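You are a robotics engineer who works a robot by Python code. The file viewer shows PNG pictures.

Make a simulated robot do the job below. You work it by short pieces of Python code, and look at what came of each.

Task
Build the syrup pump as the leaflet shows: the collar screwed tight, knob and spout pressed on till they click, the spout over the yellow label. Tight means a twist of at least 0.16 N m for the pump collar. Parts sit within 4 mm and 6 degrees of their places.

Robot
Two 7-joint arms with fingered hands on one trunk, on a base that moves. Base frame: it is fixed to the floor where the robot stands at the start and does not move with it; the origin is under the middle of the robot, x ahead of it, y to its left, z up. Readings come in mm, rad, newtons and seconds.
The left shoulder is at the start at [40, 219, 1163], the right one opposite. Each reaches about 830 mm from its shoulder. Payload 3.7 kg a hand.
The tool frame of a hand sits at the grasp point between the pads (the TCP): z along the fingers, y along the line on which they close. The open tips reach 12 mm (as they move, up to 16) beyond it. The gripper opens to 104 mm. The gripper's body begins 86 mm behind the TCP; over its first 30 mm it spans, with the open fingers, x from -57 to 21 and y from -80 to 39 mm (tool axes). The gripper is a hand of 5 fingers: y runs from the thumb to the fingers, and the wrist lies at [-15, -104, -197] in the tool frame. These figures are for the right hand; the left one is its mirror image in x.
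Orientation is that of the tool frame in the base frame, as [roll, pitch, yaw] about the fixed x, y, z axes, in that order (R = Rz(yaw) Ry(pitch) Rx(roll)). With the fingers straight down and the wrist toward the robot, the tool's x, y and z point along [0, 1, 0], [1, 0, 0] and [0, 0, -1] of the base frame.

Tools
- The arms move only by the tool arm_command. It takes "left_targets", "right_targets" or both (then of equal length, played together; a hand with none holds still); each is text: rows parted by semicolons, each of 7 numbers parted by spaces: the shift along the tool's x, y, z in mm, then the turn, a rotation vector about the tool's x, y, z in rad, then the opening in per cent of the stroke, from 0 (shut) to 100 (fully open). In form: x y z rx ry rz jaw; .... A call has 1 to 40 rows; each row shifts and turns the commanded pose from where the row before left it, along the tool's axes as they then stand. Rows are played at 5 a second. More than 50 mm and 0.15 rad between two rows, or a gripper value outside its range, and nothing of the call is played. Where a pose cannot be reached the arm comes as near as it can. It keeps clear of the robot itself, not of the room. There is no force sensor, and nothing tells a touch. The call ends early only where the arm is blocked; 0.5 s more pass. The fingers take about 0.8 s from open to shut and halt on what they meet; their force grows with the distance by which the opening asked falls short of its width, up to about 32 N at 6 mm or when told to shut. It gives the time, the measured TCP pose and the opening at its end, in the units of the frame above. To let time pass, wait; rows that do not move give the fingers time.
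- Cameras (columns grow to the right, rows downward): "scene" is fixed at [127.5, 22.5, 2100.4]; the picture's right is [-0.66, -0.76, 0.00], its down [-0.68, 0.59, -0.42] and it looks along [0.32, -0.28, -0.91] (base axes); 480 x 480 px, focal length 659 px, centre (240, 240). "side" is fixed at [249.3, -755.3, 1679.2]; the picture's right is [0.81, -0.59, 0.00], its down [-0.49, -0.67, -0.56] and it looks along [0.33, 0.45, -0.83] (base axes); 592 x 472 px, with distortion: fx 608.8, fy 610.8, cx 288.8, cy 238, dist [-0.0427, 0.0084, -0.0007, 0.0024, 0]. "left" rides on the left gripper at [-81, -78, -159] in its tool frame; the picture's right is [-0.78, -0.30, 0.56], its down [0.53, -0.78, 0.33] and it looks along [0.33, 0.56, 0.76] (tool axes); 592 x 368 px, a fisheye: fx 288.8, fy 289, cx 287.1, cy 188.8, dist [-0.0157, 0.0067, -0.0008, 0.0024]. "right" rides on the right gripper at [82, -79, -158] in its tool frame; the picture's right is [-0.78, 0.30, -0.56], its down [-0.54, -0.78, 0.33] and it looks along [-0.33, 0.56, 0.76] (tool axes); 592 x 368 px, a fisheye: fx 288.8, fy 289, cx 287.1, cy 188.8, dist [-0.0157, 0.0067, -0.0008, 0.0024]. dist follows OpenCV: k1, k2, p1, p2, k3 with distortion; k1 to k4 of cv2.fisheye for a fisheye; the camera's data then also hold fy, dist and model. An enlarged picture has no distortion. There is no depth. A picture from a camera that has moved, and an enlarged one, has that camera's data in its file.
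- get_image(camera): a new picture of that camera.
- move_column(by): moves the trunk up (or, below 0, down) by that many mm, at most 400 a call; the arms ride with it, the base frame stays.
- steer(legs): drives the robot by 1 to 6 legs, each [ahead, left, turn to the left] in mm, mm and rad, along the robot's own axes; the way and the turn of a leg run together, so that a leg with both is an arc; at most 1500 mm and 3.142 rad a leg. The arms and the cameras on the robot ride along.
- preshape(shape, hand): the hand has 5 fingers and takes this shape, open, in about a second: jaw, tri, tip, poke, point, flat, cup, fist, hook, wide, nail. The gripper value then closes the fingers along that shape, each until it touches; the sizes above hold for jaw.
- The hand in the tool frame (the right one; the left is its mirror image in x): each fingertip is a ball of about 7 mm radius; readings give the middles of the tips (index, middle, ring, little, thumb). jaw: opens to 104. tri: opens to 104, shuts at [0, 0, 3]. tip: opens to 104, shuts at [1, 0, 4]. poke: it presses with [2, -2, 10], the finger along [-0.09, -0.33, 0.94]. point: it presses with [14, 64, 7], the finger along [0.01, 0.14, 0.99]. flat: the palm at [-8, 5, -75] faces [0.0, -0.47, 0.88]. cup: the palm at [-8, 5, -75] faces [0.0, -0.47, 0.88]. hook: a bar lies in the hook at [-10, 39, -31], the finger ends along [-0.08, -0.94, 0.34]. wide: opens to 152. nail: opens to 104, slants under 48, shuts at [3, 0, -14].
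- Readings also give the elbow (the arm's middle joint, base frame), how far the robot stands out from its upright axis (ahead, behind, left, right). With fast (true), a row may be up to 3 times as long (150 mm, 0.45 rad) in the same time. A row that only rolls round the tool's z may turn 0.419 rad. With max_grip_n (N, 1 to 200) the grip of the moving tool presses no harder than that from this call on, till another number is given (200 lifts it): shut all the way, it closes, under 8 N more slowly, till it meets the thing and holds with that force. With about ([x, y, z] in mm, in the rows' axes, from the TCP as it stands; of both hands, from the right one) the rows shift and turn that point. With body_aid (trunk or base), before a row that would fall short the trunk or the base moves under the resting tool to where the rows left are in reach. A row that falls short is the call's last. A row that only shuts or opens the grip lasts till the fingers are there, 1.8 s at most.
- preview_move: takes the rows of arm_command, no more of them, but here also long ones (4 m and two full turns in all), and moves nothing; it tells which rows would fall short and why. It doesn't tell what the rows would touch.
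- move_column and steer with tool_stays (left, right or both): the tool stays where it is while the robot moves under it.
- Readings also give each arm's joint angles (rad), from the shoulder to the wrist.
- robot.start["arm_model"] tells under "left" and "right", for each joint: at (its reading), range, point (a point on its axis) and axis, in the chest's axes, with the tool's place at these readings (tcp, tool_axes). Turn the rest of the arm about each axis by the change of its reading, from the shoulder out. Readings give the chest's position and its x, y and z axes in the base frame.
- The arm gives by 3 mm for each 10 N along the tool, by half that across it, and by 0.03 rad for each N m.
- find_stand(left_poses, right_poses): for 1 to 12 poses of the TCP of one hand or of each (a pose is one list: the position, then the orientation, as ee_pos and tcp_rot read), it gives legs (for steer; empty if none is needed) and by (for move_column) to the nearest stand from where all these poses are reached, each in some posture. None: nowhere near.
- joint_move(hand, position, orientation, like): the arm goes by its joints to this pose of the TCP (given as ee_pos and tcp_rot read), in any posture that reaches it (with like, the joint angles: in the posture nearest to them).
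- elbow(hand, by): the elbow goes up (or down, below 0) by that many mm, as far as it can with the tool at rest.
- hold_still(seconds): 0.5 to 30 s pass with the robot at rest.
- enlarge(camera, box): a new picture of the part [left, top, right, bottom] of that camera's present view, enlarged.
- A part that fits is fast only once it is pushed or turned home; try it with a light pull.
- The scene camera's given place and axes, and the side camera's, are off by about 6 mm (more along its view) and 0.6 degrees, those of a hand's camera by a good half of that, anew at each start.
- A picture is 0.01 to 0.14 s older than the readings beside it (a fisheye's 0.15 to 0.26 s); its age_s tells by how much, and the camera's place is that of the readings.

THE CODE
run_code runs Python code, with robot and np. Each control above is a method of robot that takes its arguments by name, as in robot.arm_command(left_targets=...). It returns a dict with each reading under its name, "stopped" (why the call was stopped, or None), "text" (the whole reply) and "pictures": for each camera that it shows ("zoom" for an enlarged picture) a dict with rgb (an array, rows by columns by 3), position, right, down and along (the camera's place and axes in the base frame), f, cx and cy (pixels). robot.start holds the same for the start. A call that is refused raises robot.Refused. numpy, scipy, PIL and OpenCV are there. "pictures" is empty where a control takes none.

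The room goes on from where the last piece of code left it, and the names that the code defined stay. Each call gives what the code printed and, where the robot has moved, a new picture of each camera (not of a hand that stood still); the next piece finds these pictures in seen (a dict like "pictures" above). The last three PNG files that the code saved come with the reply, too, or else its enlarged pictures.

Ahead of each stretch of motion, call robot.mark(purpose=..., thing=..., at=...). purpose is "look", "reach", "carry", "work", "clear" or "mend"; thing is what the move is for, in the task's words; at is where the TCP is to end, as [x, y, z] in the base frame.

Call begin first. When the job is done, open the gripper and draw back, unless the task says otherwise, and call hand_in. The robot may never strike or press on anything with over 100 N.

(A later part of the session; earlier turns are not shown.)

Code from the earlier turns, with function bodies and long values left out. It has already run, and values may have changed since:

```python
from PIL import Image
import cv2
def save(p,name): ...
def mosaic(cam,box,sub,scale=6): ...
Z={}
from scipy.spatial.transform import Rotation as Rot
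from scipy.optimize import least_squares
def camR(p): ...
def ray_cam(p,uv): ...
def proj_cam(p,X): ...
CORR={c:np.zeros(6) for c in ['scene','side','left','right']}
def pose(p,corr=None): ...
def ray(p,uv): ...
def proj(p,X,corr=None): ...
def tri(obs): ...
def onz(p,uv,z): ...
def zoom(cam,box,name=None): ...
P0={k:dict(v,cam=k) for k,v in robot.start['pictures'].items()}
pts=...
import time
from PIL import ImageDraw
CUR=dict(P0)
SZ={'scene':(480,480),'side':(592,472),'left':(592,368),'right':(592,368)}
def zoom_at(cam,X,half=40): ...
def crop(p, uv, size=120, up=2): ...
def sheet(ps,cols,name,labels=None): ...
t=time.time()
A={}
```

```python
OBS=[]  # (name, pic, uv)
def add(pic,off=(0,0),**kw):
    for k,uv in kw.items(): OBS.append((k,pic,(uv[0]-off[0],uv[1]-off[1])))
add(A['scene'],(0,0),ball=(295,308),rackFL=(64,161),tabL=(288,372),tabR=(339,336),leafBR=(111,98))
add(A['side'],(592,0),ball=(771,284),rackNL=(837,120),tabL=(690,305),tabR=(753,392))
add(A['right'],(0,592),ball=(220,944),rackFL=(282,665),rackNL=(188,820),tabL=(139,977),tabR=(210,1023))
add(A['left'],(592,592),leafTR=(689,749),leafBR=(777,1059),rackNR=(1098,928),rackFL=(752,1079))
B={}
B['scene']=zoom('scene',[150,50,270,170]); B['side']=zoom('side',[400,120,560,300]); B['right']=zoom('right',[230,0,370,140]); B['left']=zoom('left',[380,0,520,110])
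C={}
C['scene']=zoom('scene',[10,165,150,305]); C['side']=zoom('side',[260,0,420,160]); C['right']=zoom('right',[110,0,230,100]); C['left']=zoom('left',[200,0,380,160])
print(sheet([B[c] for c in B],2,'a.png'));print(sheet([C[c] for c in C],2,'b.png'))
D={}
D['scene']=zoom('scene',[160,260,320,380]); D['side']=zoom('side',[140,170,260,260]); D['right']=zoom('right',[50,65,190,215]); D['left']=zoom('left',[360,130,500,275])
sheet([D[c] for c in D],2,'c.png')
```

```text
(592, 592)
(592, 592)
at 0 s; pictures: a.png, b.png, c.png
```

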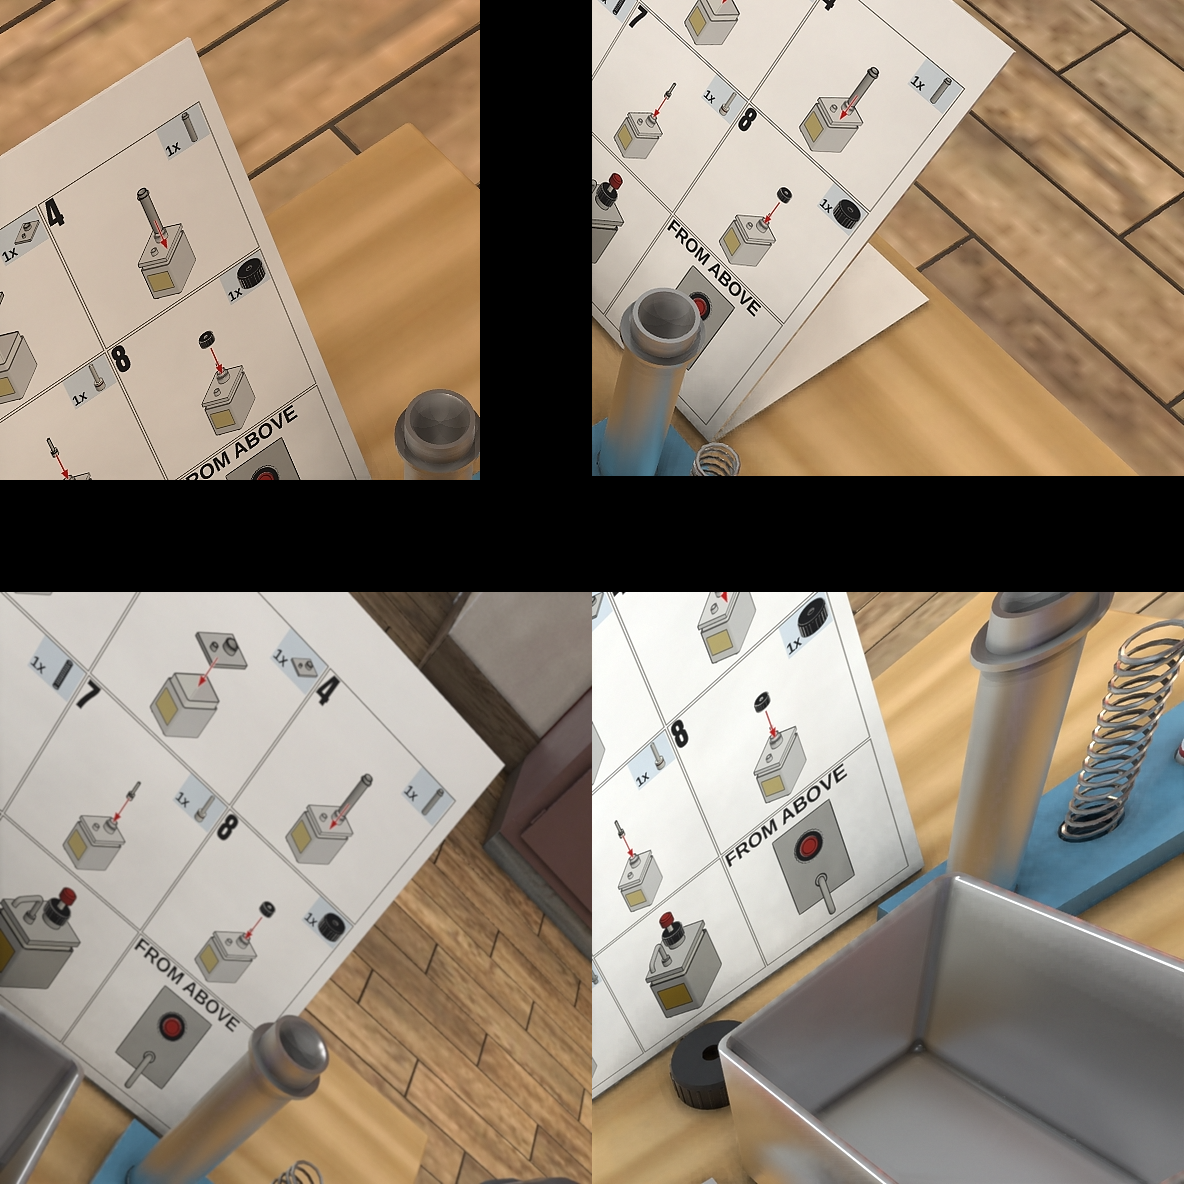

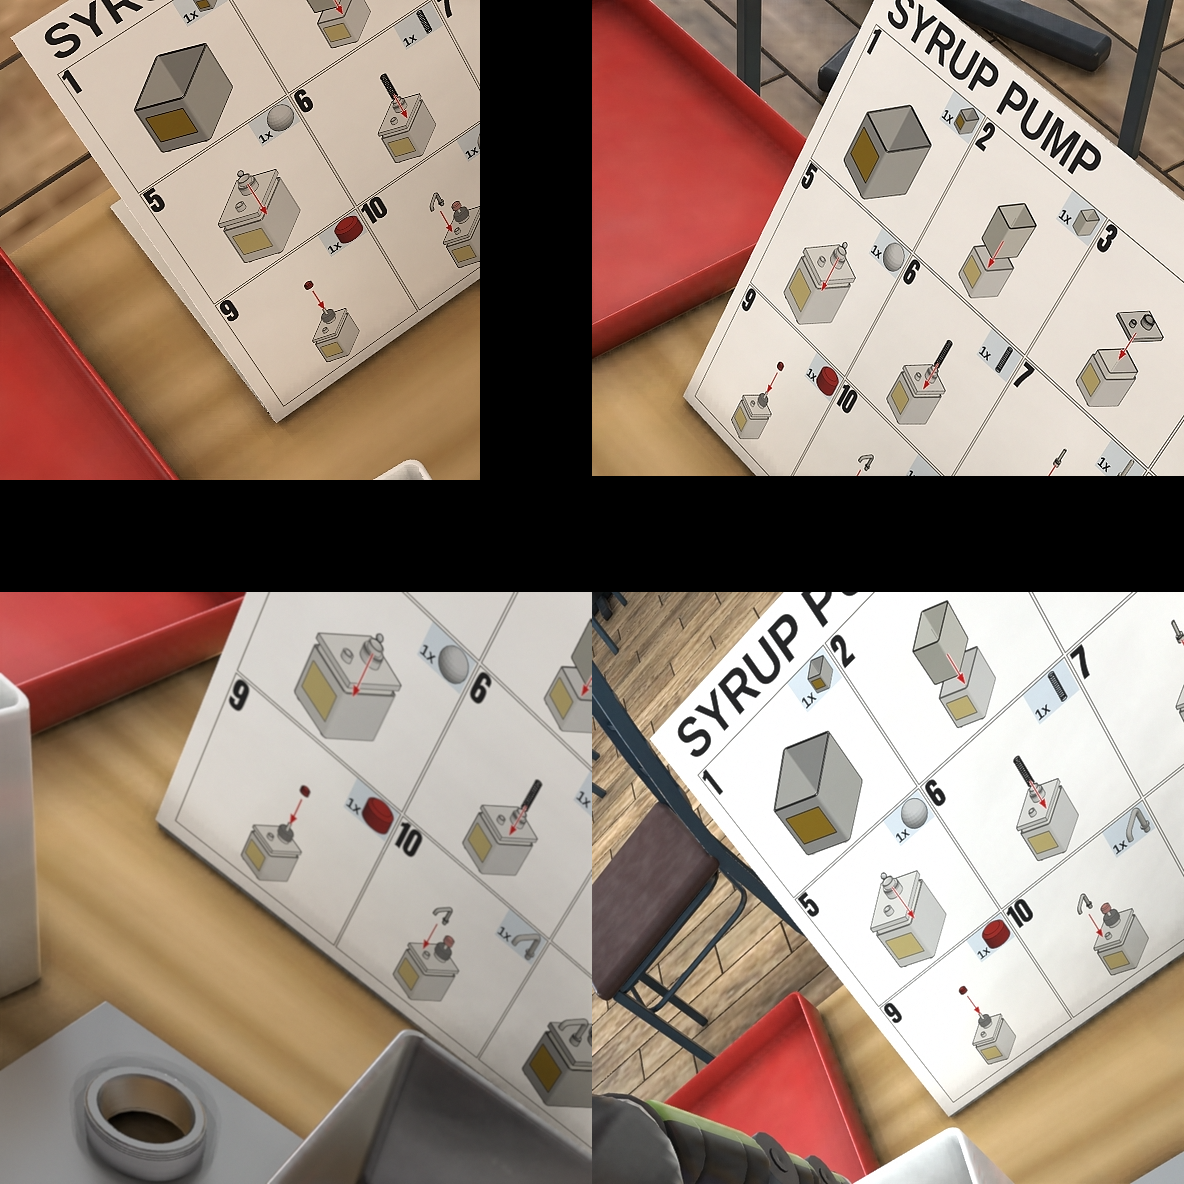

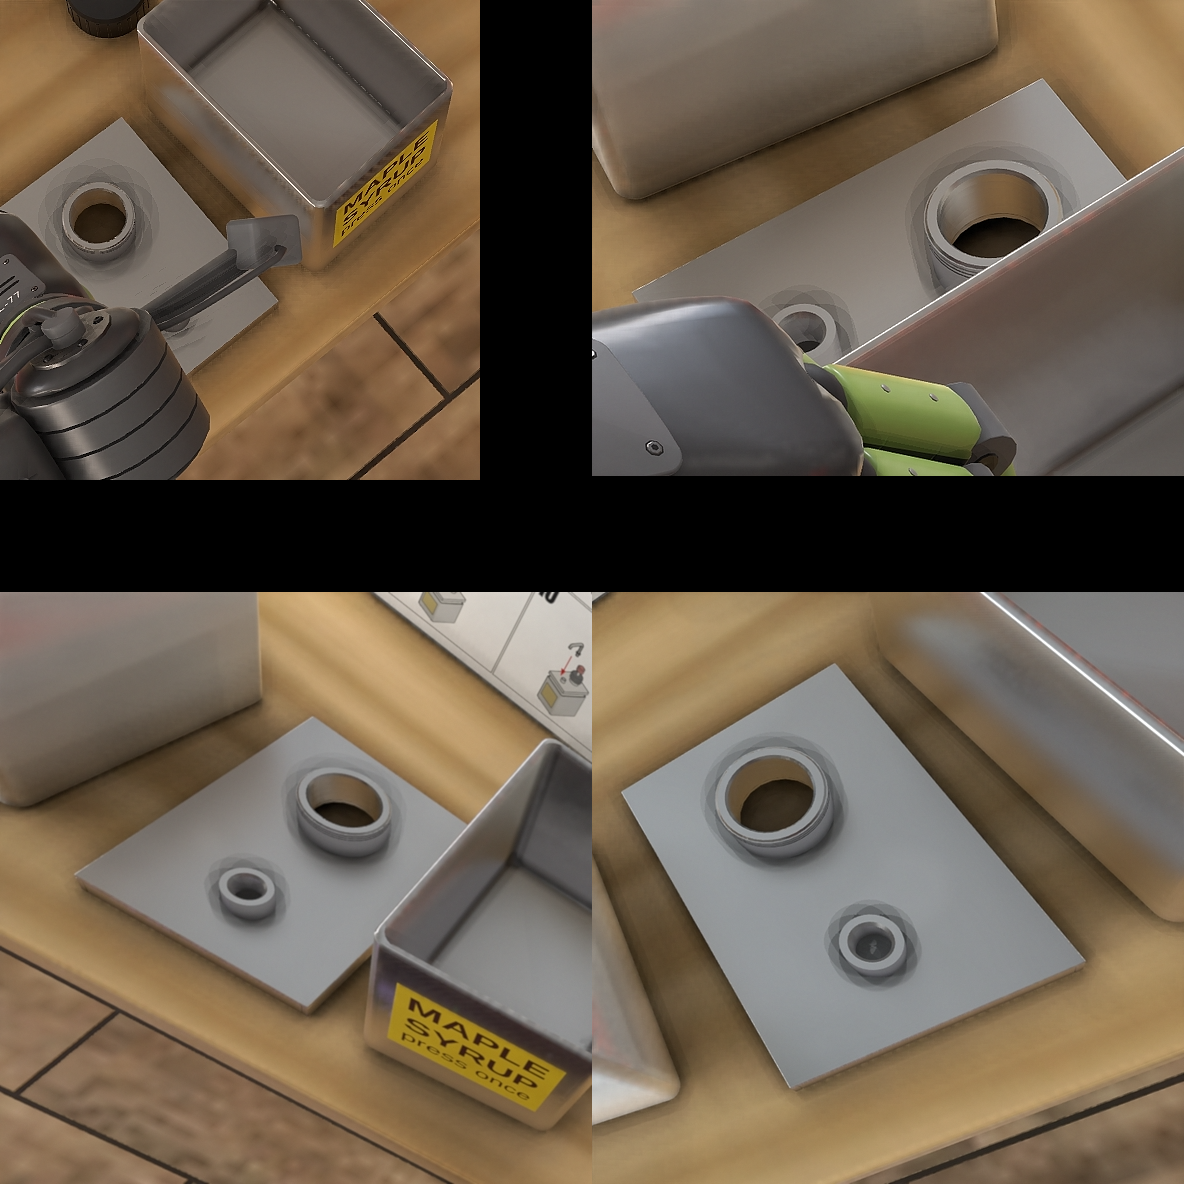

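```python
add(B['scene'],(0,0),leafTR=(189,37),gTR=(200,101),g8=(107,348),gR1=(260,249),gR2=(317,385),g4=(43,202))
add(B['side'],(592,0),leafTR=(1014,52),gTR=(965,89),g8=(747,103),gR1=(869,211),gR2=(783,323),g12=(672,215),gBR=(706,426))
add(B['right'],(0,592),leafTR=(504,765),gTR=(456,801),g8=(226,808),gR1=(353,922),g12=(140,932),g4=(325,670),g7=(90,676))
add(B['left'],(592,592),g8=(670,723),gR2=(871,739),g12=(720,860),gBR=(908,868),rackFL=(878,906),leafBR=(922,870))
add(C['scene'],(0,0),leafTL=(11,34),gTL=(59,70),g6=(292,90),g10=(358,204),gBL=(280,405),leafBL=(276,421))
add(C['side'],(592,0),gTL=(875,25),g6=(909,254),g10=(843,381),gBL=(698,396),leafBL=(683,398),g7=(1025,358))
add(C['right'],(0,592),g6=(478,666),g10=(403,816),gBL=(181,819),leafBL=(158,820),lidFL=(104,1001))
add(C['left'],(592,592),leafTL=(651,738),gTL=(698,774),g6=(920,785),g10=(1003,908),gBL=(955,1096),leafBL=(950,1113),g7=(1069,656))
add(D['scene'],(0,0),lidFR=(122,117),lidNR=(277,300),neck=(98,215),labTR=(437,120),labBL=(333,248),labTL=(337,208))
add(D['side'],(592,0),lidFL=(1042,79),lidNL=(633,292),neck=(993,213))
add(D['right'],(0,592),lidFL=(312,716),lidNL=(76,874),lidNR=(308,1006),neck=(344,799),boss=(247,888),labTL=(397,982),labTR=(566,1072),labBL=(387,1038))
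add(D['left'],(592,592),lidFR=(835,663),lidFL=(621,793),lidNL=(790,1087),lidNR=(1084,960),neck=(772,794),boss=(872,941))
def bundle(OBS,extra=None,verbose=True):
    names=sorted({o[0] for o in OBS}); names=[n for n in names if sum(o[0]==n for o in OBS)>1]
    obs=[o for o in OBS if o[0] in names]
    cams=list(CORR); X0=np.array([tri([(p,uv) for n2,p,uv in obs if n2==n])[0] for n in names])
    sig={'scene':[6,6,10,.0105,.0105,.0105],'side':[6,6,10,.0105,.0105,.0105],'left':[3,3,3,.006,.006,.006],'right':[3,3,3,.006,.006,.006]}
    def res(x):
        c=x[:24].reshape(4,6); X=x[24:].reshape(-1,3); r=[]
        for n,p,uv in obs: r+=list((proj(p,X[names.index(n)],c[cams.index(p['cam'])])-uv)/1.0)
        for i,k in enumerate(cams): r+=list(c[i]/sig[k]*1.5)
        if extra: r+=list(extra(dict(zip(names,X)),dict(zip(cams,c))))
        return np.array(r)
    s=least_squares(res,np.r_[np.concatenate([CORR[k] for k in cams]),X0.ravel()],x_scale='jac',loss='soft_l1',f_scale=1.5)
    c=s.x[:24].reshape(4,6)
    for i,k in enumerate(cams): CORR[k]=c[i].copy(); print(k,c[i][:3],np.degrees(c[i][3:]).round(2).tolist())
    X=dict(zip(names,s.x[24:].reshape(-1,3)))
    if verbose:
        for n in names: print(n,X[n],[(p['cam'][:2],round(float(np.linalg.norm(proj(p,X[n])-uv)),1)) for n2,p,uv in obs if n2==n])
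    return X
def ex(X,c):
    r=[]
    for g in [['lidFL','lidFR','lidNL','lidNR'],['rackFL','rackNL'],['leafBL','leafBR'],['leafTL','leafTR'],['gBL','gBR'],['gTL','gTR'],['tabL','tabR']]:
        z=np.array([X[n][2] for n in g]); r+=list((z-z.mean())/0.2)
    return r
XW=bundle(OBS,ex)
```

```text
scene [-2.7 10.7  0.9] [0.43, -0.49, -0.27]
side [-4.5 -4.  -4.5] [0.05, 0.05, 0.09]
left [1.4 0.1 1.8] [-0.39, 0.09, 0.06]
right [ 4.1 -0.1 -0.5] [-0.06, 0.09, 0.05]
ball [ 559.3 -455.9  825.7] [('sc', 0.8), ('si', 1.0), ('ri', 0.8)]
boss [ 444.1 -174.   827.2] [('ri', 1.0), ('le', 0.9)]
g10 [ 757.9 -164.   886. ] [('sc', 1.1), ('si', 1.6), ('ri', 0.7), ('le', 1.3)]
g12 [ 755.1 -365.4  883.4] [('si', 0.5), ('ri', 1.9), ('le', 0.9)]
g4 [ 841.8 -369.5 1037.8] [('sc', 1.7), ('ri', 4.9)]
g6 [ 801.  -164.6  963. ] [('sc', 3.4), ('si', 0.9), ('ri', 2.6), ('le', 1.4)]
g7 [ 801.2 -266.1  960.8] [('ri', 1.6), ('si', 1.1), ('le', 1.3)]
g8 [ 797.1 -367.7  963.1] [('sc', 2.4), ('si', 1.1), ('ri', 4.1), ('le', 1.8)]
gBL [720.8 -61.3 808.3] [('sc', 4.3), ('si', 0.7), ('ri', 1.6), ('le', 3.1)]
gBR [ 707.7 -466.   808.3] [('si', 0.5), ('le', 0.5)]
gR1 [ 796.  -467.   962.7] [('sc', 1.6), ('si', 1.2), ('ri', 1.6)]
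gR2 [ 751.5 -466.5  885.5] [('sc', 0.7), ('si', 1.3), ('le', 0.5)]
gTL [ 849.6  -64.1 1038.1] [('sc', 0.9), ('si', 0.2), ('le', 0.7)]
gTR [ 840.4 -469.2 1038. ] [('sc', 1.3), ('si', 0.5), ('ri', 1.0)]
labBL [ 402.9 -280.8  836.1] [('sc', 0.1), ('ri', 0.1)]
labTL [ 403.2 -280.8  913.7] [('sc', 0.6), ('ri', 0.4)]
labTR [ 407.8 -371.   910.7] [('sc', 1.5), ('ri', 1.0)]
leafBL [714.7 -52.3 802.8] [('sc', 1.0), ('si', 0.6), ('ri', 0.9), ('le', 1.7)]
leafBR [ 703.8 -473.1  802.7] [('sc', 1.1), ('le', 1.6), ('le', 1.3)]
leafTL [ 867.5  -54.8 1063.7] [('sc', 0.3), ('le', 0.4)]
leafTR [ 857.4 -477.9 1063.7] [('le', 1.5), ('sc', 1.1), ('si', 0.8), ('ri', 1.6)]
lidFL [ 579.7 -115.5  811.5] [('ri', 0.5), ('si', 0.7), ('ri', 0.2), ('le', 0.5)]
lidFR [ 576.8 -238.2  811.5] [('sc', 1.5), ('le', 1.0)]
lidNL [ 408.2 -111.7  811.5] [('si', 0.8), ('ri', 1.1), ('le', 0.7)]
lidNR [ 405.3 -234.   811.5] [('sc', 0.3), ('ri', 0.5), ('le', 0.3)]
neck [ 521.9 -176.1  838.7] [('sc', 0.2), ('si', 1.0), ('ri', 1.4), ('le', 1.0)]
rackFL [ 687.  -430.1  817. ] [('sc', 0.8), ('ri', 0.6), ('le', 0.4), ('le', 1.3)]
rackNL [ 606.8 -425.6  816.9] [('si', 1.4), ('ri', 14.1)]
tabL [ 545.5 -440.8  803.9] [('sc', 0.2), ('si', 1.1), ('ri', 2.5)]
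tabR [ 543.9 -470.   804. ] [('sc', 0.2), ('si', 1.1), ('ri', 2.0)]
at 0 s; pictures: none, as the robot has not moved
```

```python
OBS=[o for o in OBS if not(o[0]=='rackNL' and o[1]['cam']=='right')]
XW=bundle(OBS,ex,False)
E={}
E['scene']=zoom('scene',[195,205,325,335]); E['side']=zoom('side',[160,185,360,345]); E['right']=zoom('right',[105,62,255,212]); E['left']=zoom('left',[420,30,590,215])
sheet([E[c] for c in E],2,'a.png')
F={}
F['scene']=zoom('scene',[70,285,190,405]); F['side']=zoom('side',[90,75,250,210]); F['right']=zoom('right',[0,0,120,120]); F['left']=zoom('left',[240,140,400,300])
sheet([F[c] for c in F],2,'b.png')
```

```text
Traceback (most recent call last):
  File "code9", line 3, in <module>
    XW=bundle(OBS,ex,False)
  File "code8", line 25, in bundle
    s=least_squares(res,np.r_[np.concatenate([CORR[k] for k in cams]),X0.ravel()],x_scale='jac',loss='soft_l1',f_scale=1.5)
  File "code8", line 23, in res
    if extra: r+=list(extra(dict(zip(names,X)),dict(zip(cams,c))))
                      ~~~~~^^^^^^^^^^^^^^^^^^^^^^^^^^^^^^^^^^^^^^
  File "code8", line 35, in ex
    z=np.array([X[n][2] for n in g]); r+=list((z-z.mean())/0.2)
                ~^^^
KeyError: 'rackNL'
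at 0 s; pictures: none, as the robot has not moved
```

```python
def ex(X,c):
    r=[]
    for g in [['lidFL','lidFR','lidNL','lidNR'],['leafBL','leafBR'],['leafTL','leafTR'],['gBL','gBR'],['gTL','gTR'],['tabL','tabR'],['labTL','labTR']]:
        z=np.array([X[n][2] for n in g]); r+=list((z-z.mean())/0.2)
    return r
XW=bundle(OBS,ex,False)
E={}
E['scene']=zoom('scene',[195,205,325,335]); E['side']=zoom('side',[160,185,360,345]); E['right']=zoom('right',[105,62,255,212]); E['left']=zoom('left',[420,30,590,215])
sheet([E[c] for c in E],2,'a.png')
F={}
F['scene']=zoom('scene',[70,285,190,405]); F['side']=zoom('side',[90,75,250,210]); F['right']=zoom('right',[0,0,120,120]); F['left']=zoom('left',[240,140,400,300])
sheet([F[c] for c in F],2,'b.png')
```

```text
scene [-2.7 11.4  1.2] [0.47, -0.49, -0.25]
side [-4.2 -3.8 -4.2] [0.08, 0.04, 0.07]
left [1.2 0.  1.7] [-0.36, 0.1, 0.06]
right [ 4.   0.1 -0.5] [-0.02, 0.11, 0.07]
at 0 s; pictures: a.png, b.png
```

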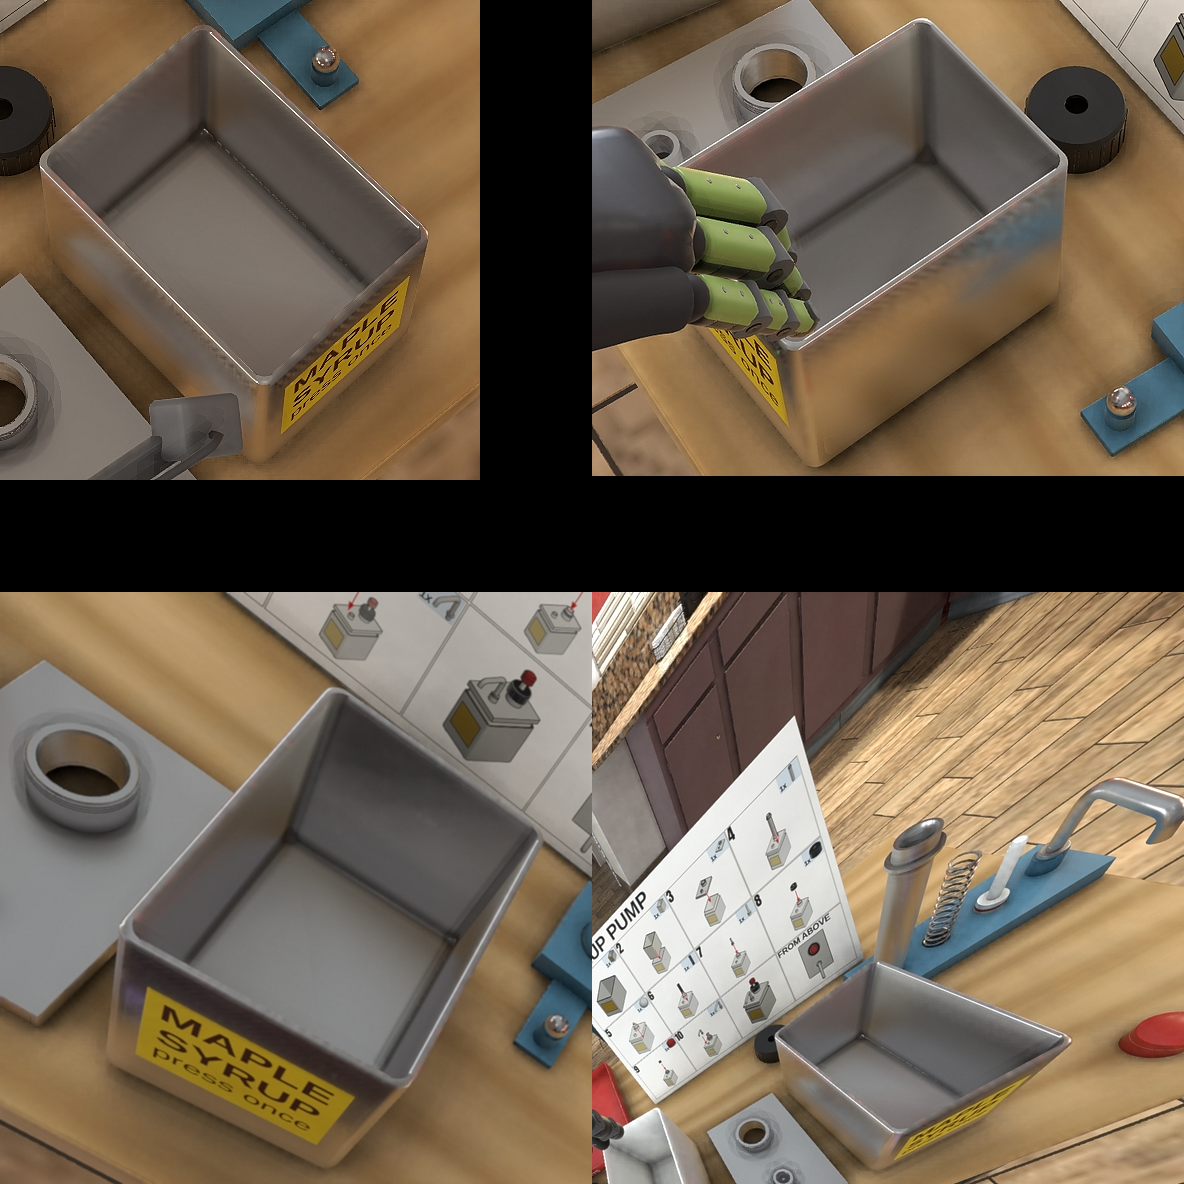

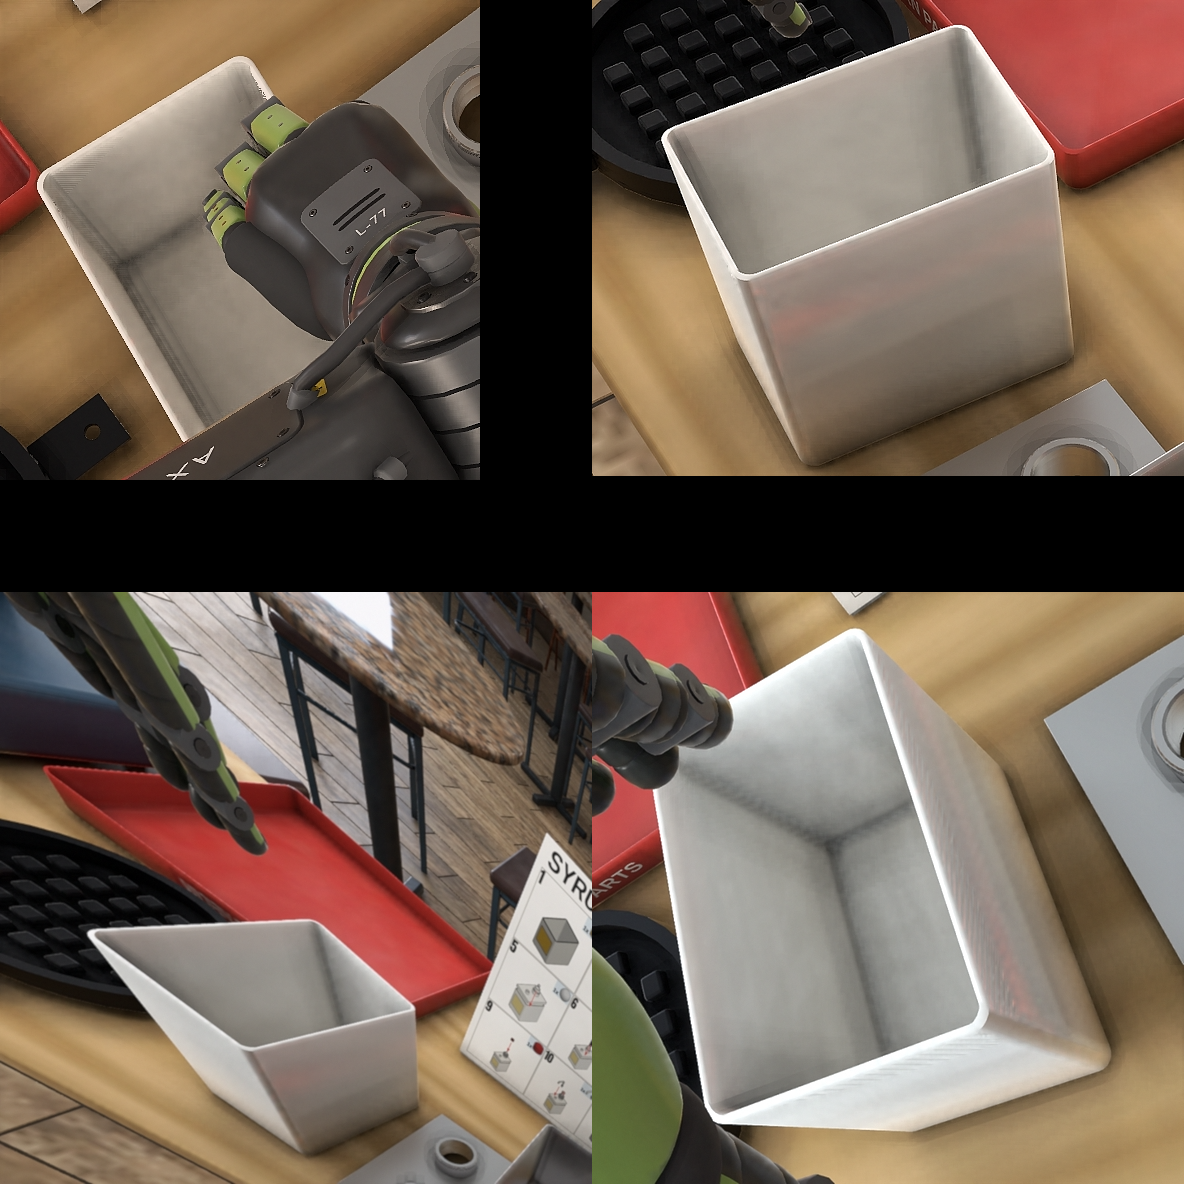

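```python
def rrect(cx,cy,z,L,W,yaw,r=8,n=8):
    pts=[]
    for k,(sx,sy) in enumerate([(1,1),(-1,1),(-1,-1),(1,-1)]):
        for a in np.linspace(k*np.pi/2,(k+1)*np.pi/2,n): pts.append([sx*(L/2-r)+r*np.cos(a),sy*(W/2-r)+r*np.sin(a)])
    pts=np.array(pts+pts[:1]); c,s=np.cos(yaw),np.sin(yaw)
    return np.c_[cx+pts[:,0]*c-pts[:,1]*s,cy+pts[:,0]*s+pts[:,1]*c,np.full(len(pts),z)]
def circ(c,r,axis=(0,0,1),n=60):
    a=np.array(axis,float);a/=np.linalg.norm(a); u=np.cross(a,[0,1,0] if abs(a[1])<.9 else [1,0,0]);u/=np.linalg.norm(u);v=np.cross(a,u)
    t=np.linspace(0,2*np.pi,n+1); return np.array(c)+r*(np.outer(np.cos(t),u)+np.outer(np.sin(t),v))
def pdist(poly,uv):
    a=poly[:-1];b=poly[1:];d=b-a;t=np.clip(((uv-a)*d).sum(1)/np.maximum((d*d).sum(1),1e-9),0,1)
    q=a+d*t[:,None];e=np.linalg.norm(uv-q,axis=1);i=e.argmin(); w=uv-q[i]
    return e[i]*np.sign(d[i,0]*w[1]-d[i,1]*w[0])
def over(p,curves,up=1,cols=None):
    q=dict(p); im=p['rgb'].copy()
    if up!=1:
        im=cv2.resize(im,None,fx=up,fy=up,interpolation=cv2.INTER_CUBIC); q['f']=p['f']*up;q['cx']=p['cx']*up;q['cy']=p['cy']*up
        if 'fy' in p:q['fy']=p['fy']*up
    im=np.ascontiguousarray(im)
    for i,c in enumerate(curves):
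        c=np.atleast_2d(c); uv=proj(q,c)-0.5; col=(cols[i] if cols else (0,255,0))
        if not np.all(np.abs(uv)<2e4): continue
        if len(c)==1: cv2.drawMarker(im,tuple(int(round(x)) for x in uv[0]),col,cv2.MARKER_CROSS,9,1)
        else: cv2.polylines(im,[np.round(uv*16).astype(np.int32)],False,col,1,cv2.LINE_AA,4)
    q['rgb']=im; return q
def fit(model,x0,picks,prior=None):
    # picks: (pic, curve index, [uv...], off)
    def res(x):
        cs=model(x); r=[]
        for p,ci,uvs,off in picks:
            poly=proj(p,cs[ci])
            for uv in uvs: r.append(pdist(poly,np.array(uv,float)-off))
        if prior: r+=list(prior(x))
        return np.array(r)
    s=least_squares(res,x0,loss='soft_l1',x_scale='jac'); print('fit',s.x.round(3).tolist(),'res',res(s.x)); return s.x
O=[np.array(o) for o in [(0,0),(592,0),(0,592),(592,592)]]
def boxm(x): return [rrect(x[0],x[1],x[2],x[3],x[4],x[5],x[7]),rrect(x[0],x[1],x[6],x[3],x[4],x[5],x[7])]
hx=fit(boxm,[492,-322,940,175,125,0,802,8],[
 (E['scene'],0,[(204,24),(40,166),(429,236),(262,386),(120,85),(316,125)],O[0]),
 (E['side'],0,[(918,18),(1067,160),(793,350),(790,92),(990,78)],O[1]),
 (E['right'],0,[(333,687),(543,841),(399,1091),(118,932),(440,761),(222,808)],O[2]),
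 (E['left'],0,[(874,959),(1071,1041),(776,1034),(897,1135)],O[3]),
 (E['side'],1,[(816,466),(940,388),(1058,305)],O[1]),(E['right'],1,[(328,1168),(215,1118),(108,1065)],O[2])],lambda x:[(x[7]-8)/2])
jx=fit(boxm,[515,-15,940,160,115,0.15,802,8],[
 (F['scene'],0,[(240,56),(37,183),(138,111),(110,318),(178,436)],O[0]),
 (F['side'],0,[(958,25),(1055,157),(746,280),(662,140),(810,78)],O[1]),
 (F['right'],0,[(87,932),(315,919),(416,1009),(254,1050),(200,924)],O[2]),
 (F['left'],0,[(855,628),(989,1014),(720,1124),(678,950),(790,664)],O[3]),
 (F['side'],1,[(812,465),(940,414),(1072,357)],O[1]),(F['left'],1,[(1110,1060),(1010,1102),(1058,905)],O[3])],lambda x:[(x[7]-8)/2])
sheet([over(E[c],boxm(hx)) for c in E],2,'a.png');sheet([over(F[c],boxm(jx)) for c in F],2,'b.png')
```

```text
fit [492.174, -321.64, 938.932, 173.778, 122.987, 0.037, 803.386, 7.757] res [-0.6  0.4 -0.   1.2  2.1 -1.   0.3 -1.2 -0.6  3.2  0.3 -0.3 -0.3  2.5 -0.5 -2.7 -2.5  3.1  1.2  0.2 -0.3 -4.5  2.   2.9 -1.  -0.6  0.5 -0.1]
fit [511.383, -23.217, 948.083, 162.794, 110.16, -0.128, 804.377, 6.229] res [-2.8 -3.2 -2.6  0.2 -0.5 -0.9 -0.2  1.9  0.4 -0.8  0.3  1.3  1.3  1.2  0.5  0.8 -0.4  0.8  5.2  0.8  0.3  1.8 -0.6 -5.9 -1.7  0.4 -0.9]
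at 0 s; pictures: a.png, b.png
```

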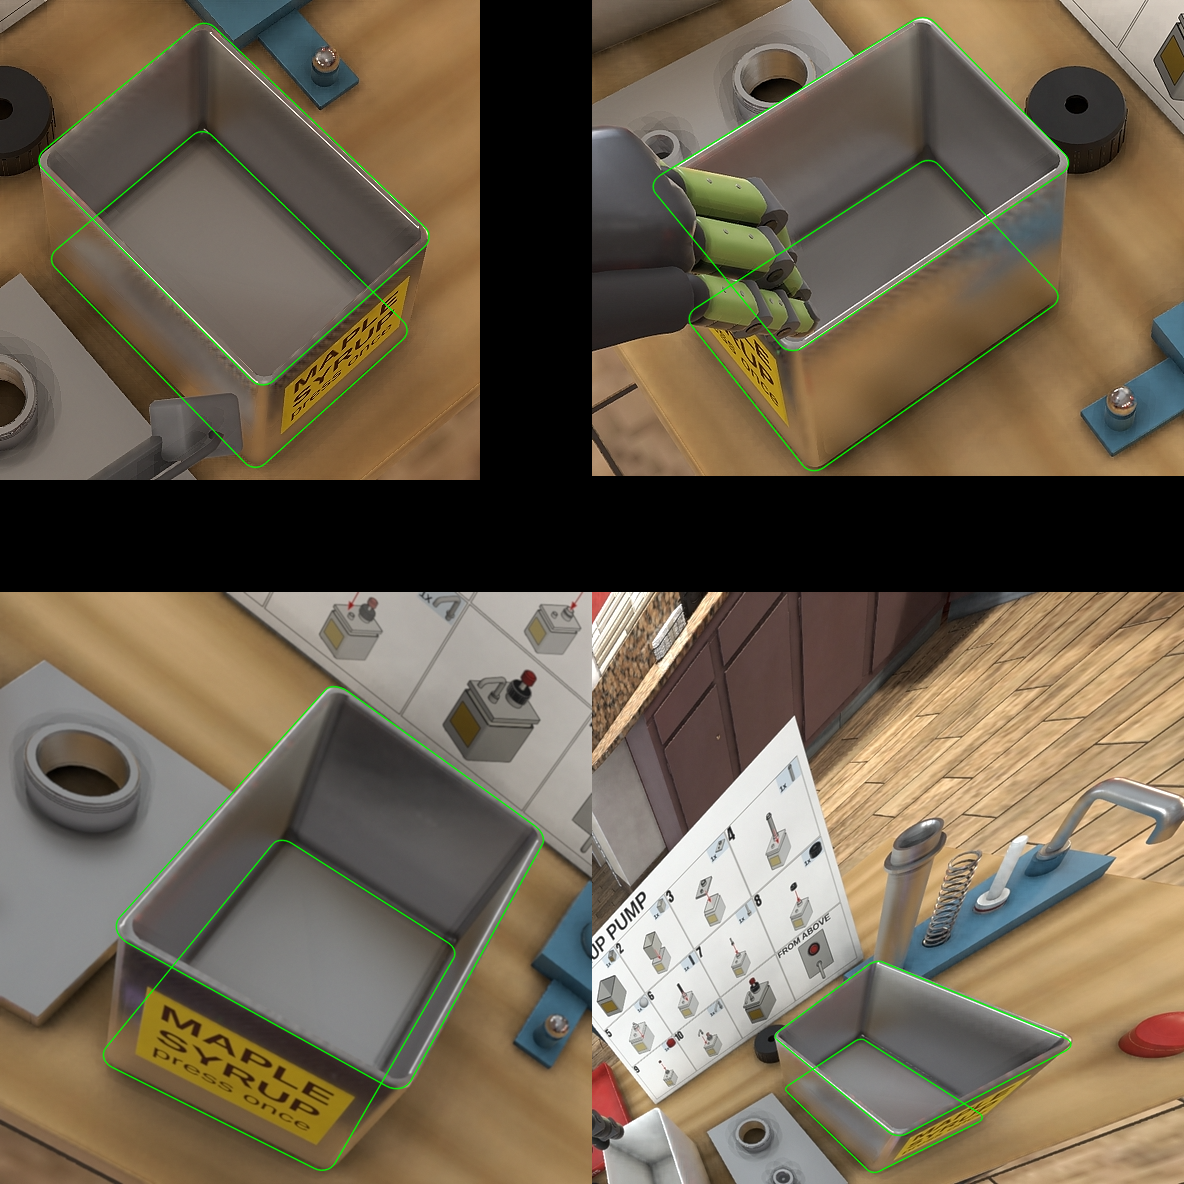

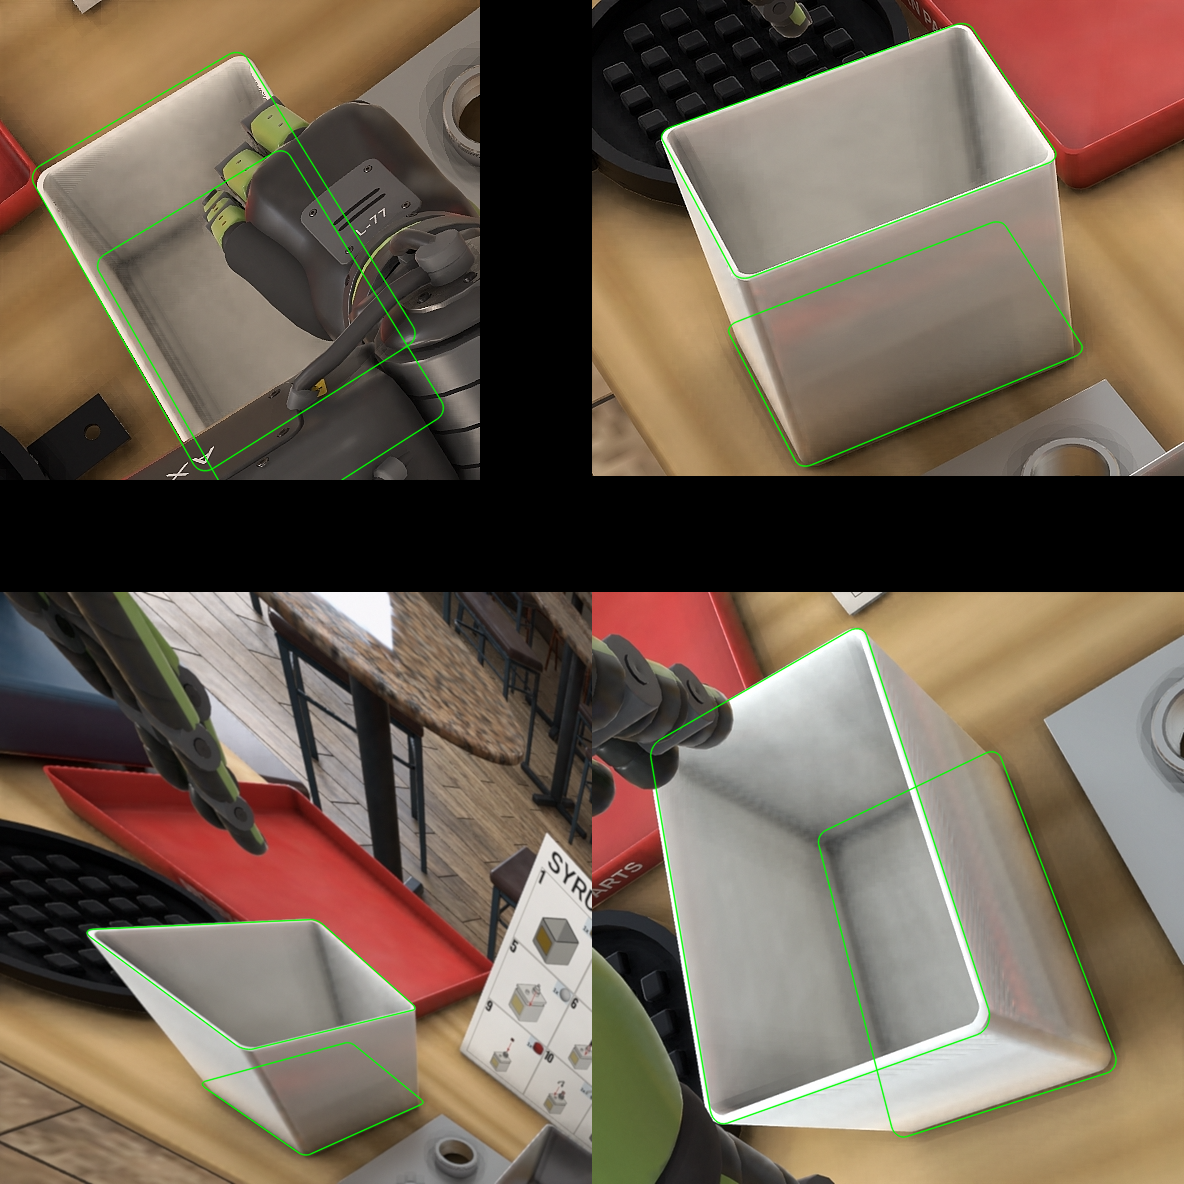

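```python
G={}
G['cyl_s']=zoom_at('side',[645,-460,940],49); G['cyl_c']=zoom_at('scene',[645,-480,905],40)
G['cyl_r']=zoom_at('right',[645,-480,930],40); G['sp_s']=zoom_at('side',[620,-600,860],49)
G['sp_c']=zoom_at('scene',[620,-600,860],40); G['kn_s']=zoom_at('side',[410,-520,810],49);G['kn_c']=zoom_at('scene',[410,-520,810],40);G['kn_r']=zoom_at('right',[410,-520,810],40)
G['co_s']=zoom_at('side',[650,-300,820],49);G['co_c']=zoom_at('scene',[650,-300,820],40)
G['h_s']=zoom('side',[0,0,160,130]); G['h_s2']=zoom('side',[60,210,250,350])
sheet([G[k] for k in ['cyl_c','cyl_s','cyl_r','sp_s']],2,'a.png');sheet([G[k] for k in ['sp_c','kn_s','kn_c','kn_r']],2,'b.png');sheet([G[k] for k in ['co_c','co_s','h_s','h_s2']],2,'c.png')
```

```text
at 0 s; pictures: a.png, b.png, c.png
```

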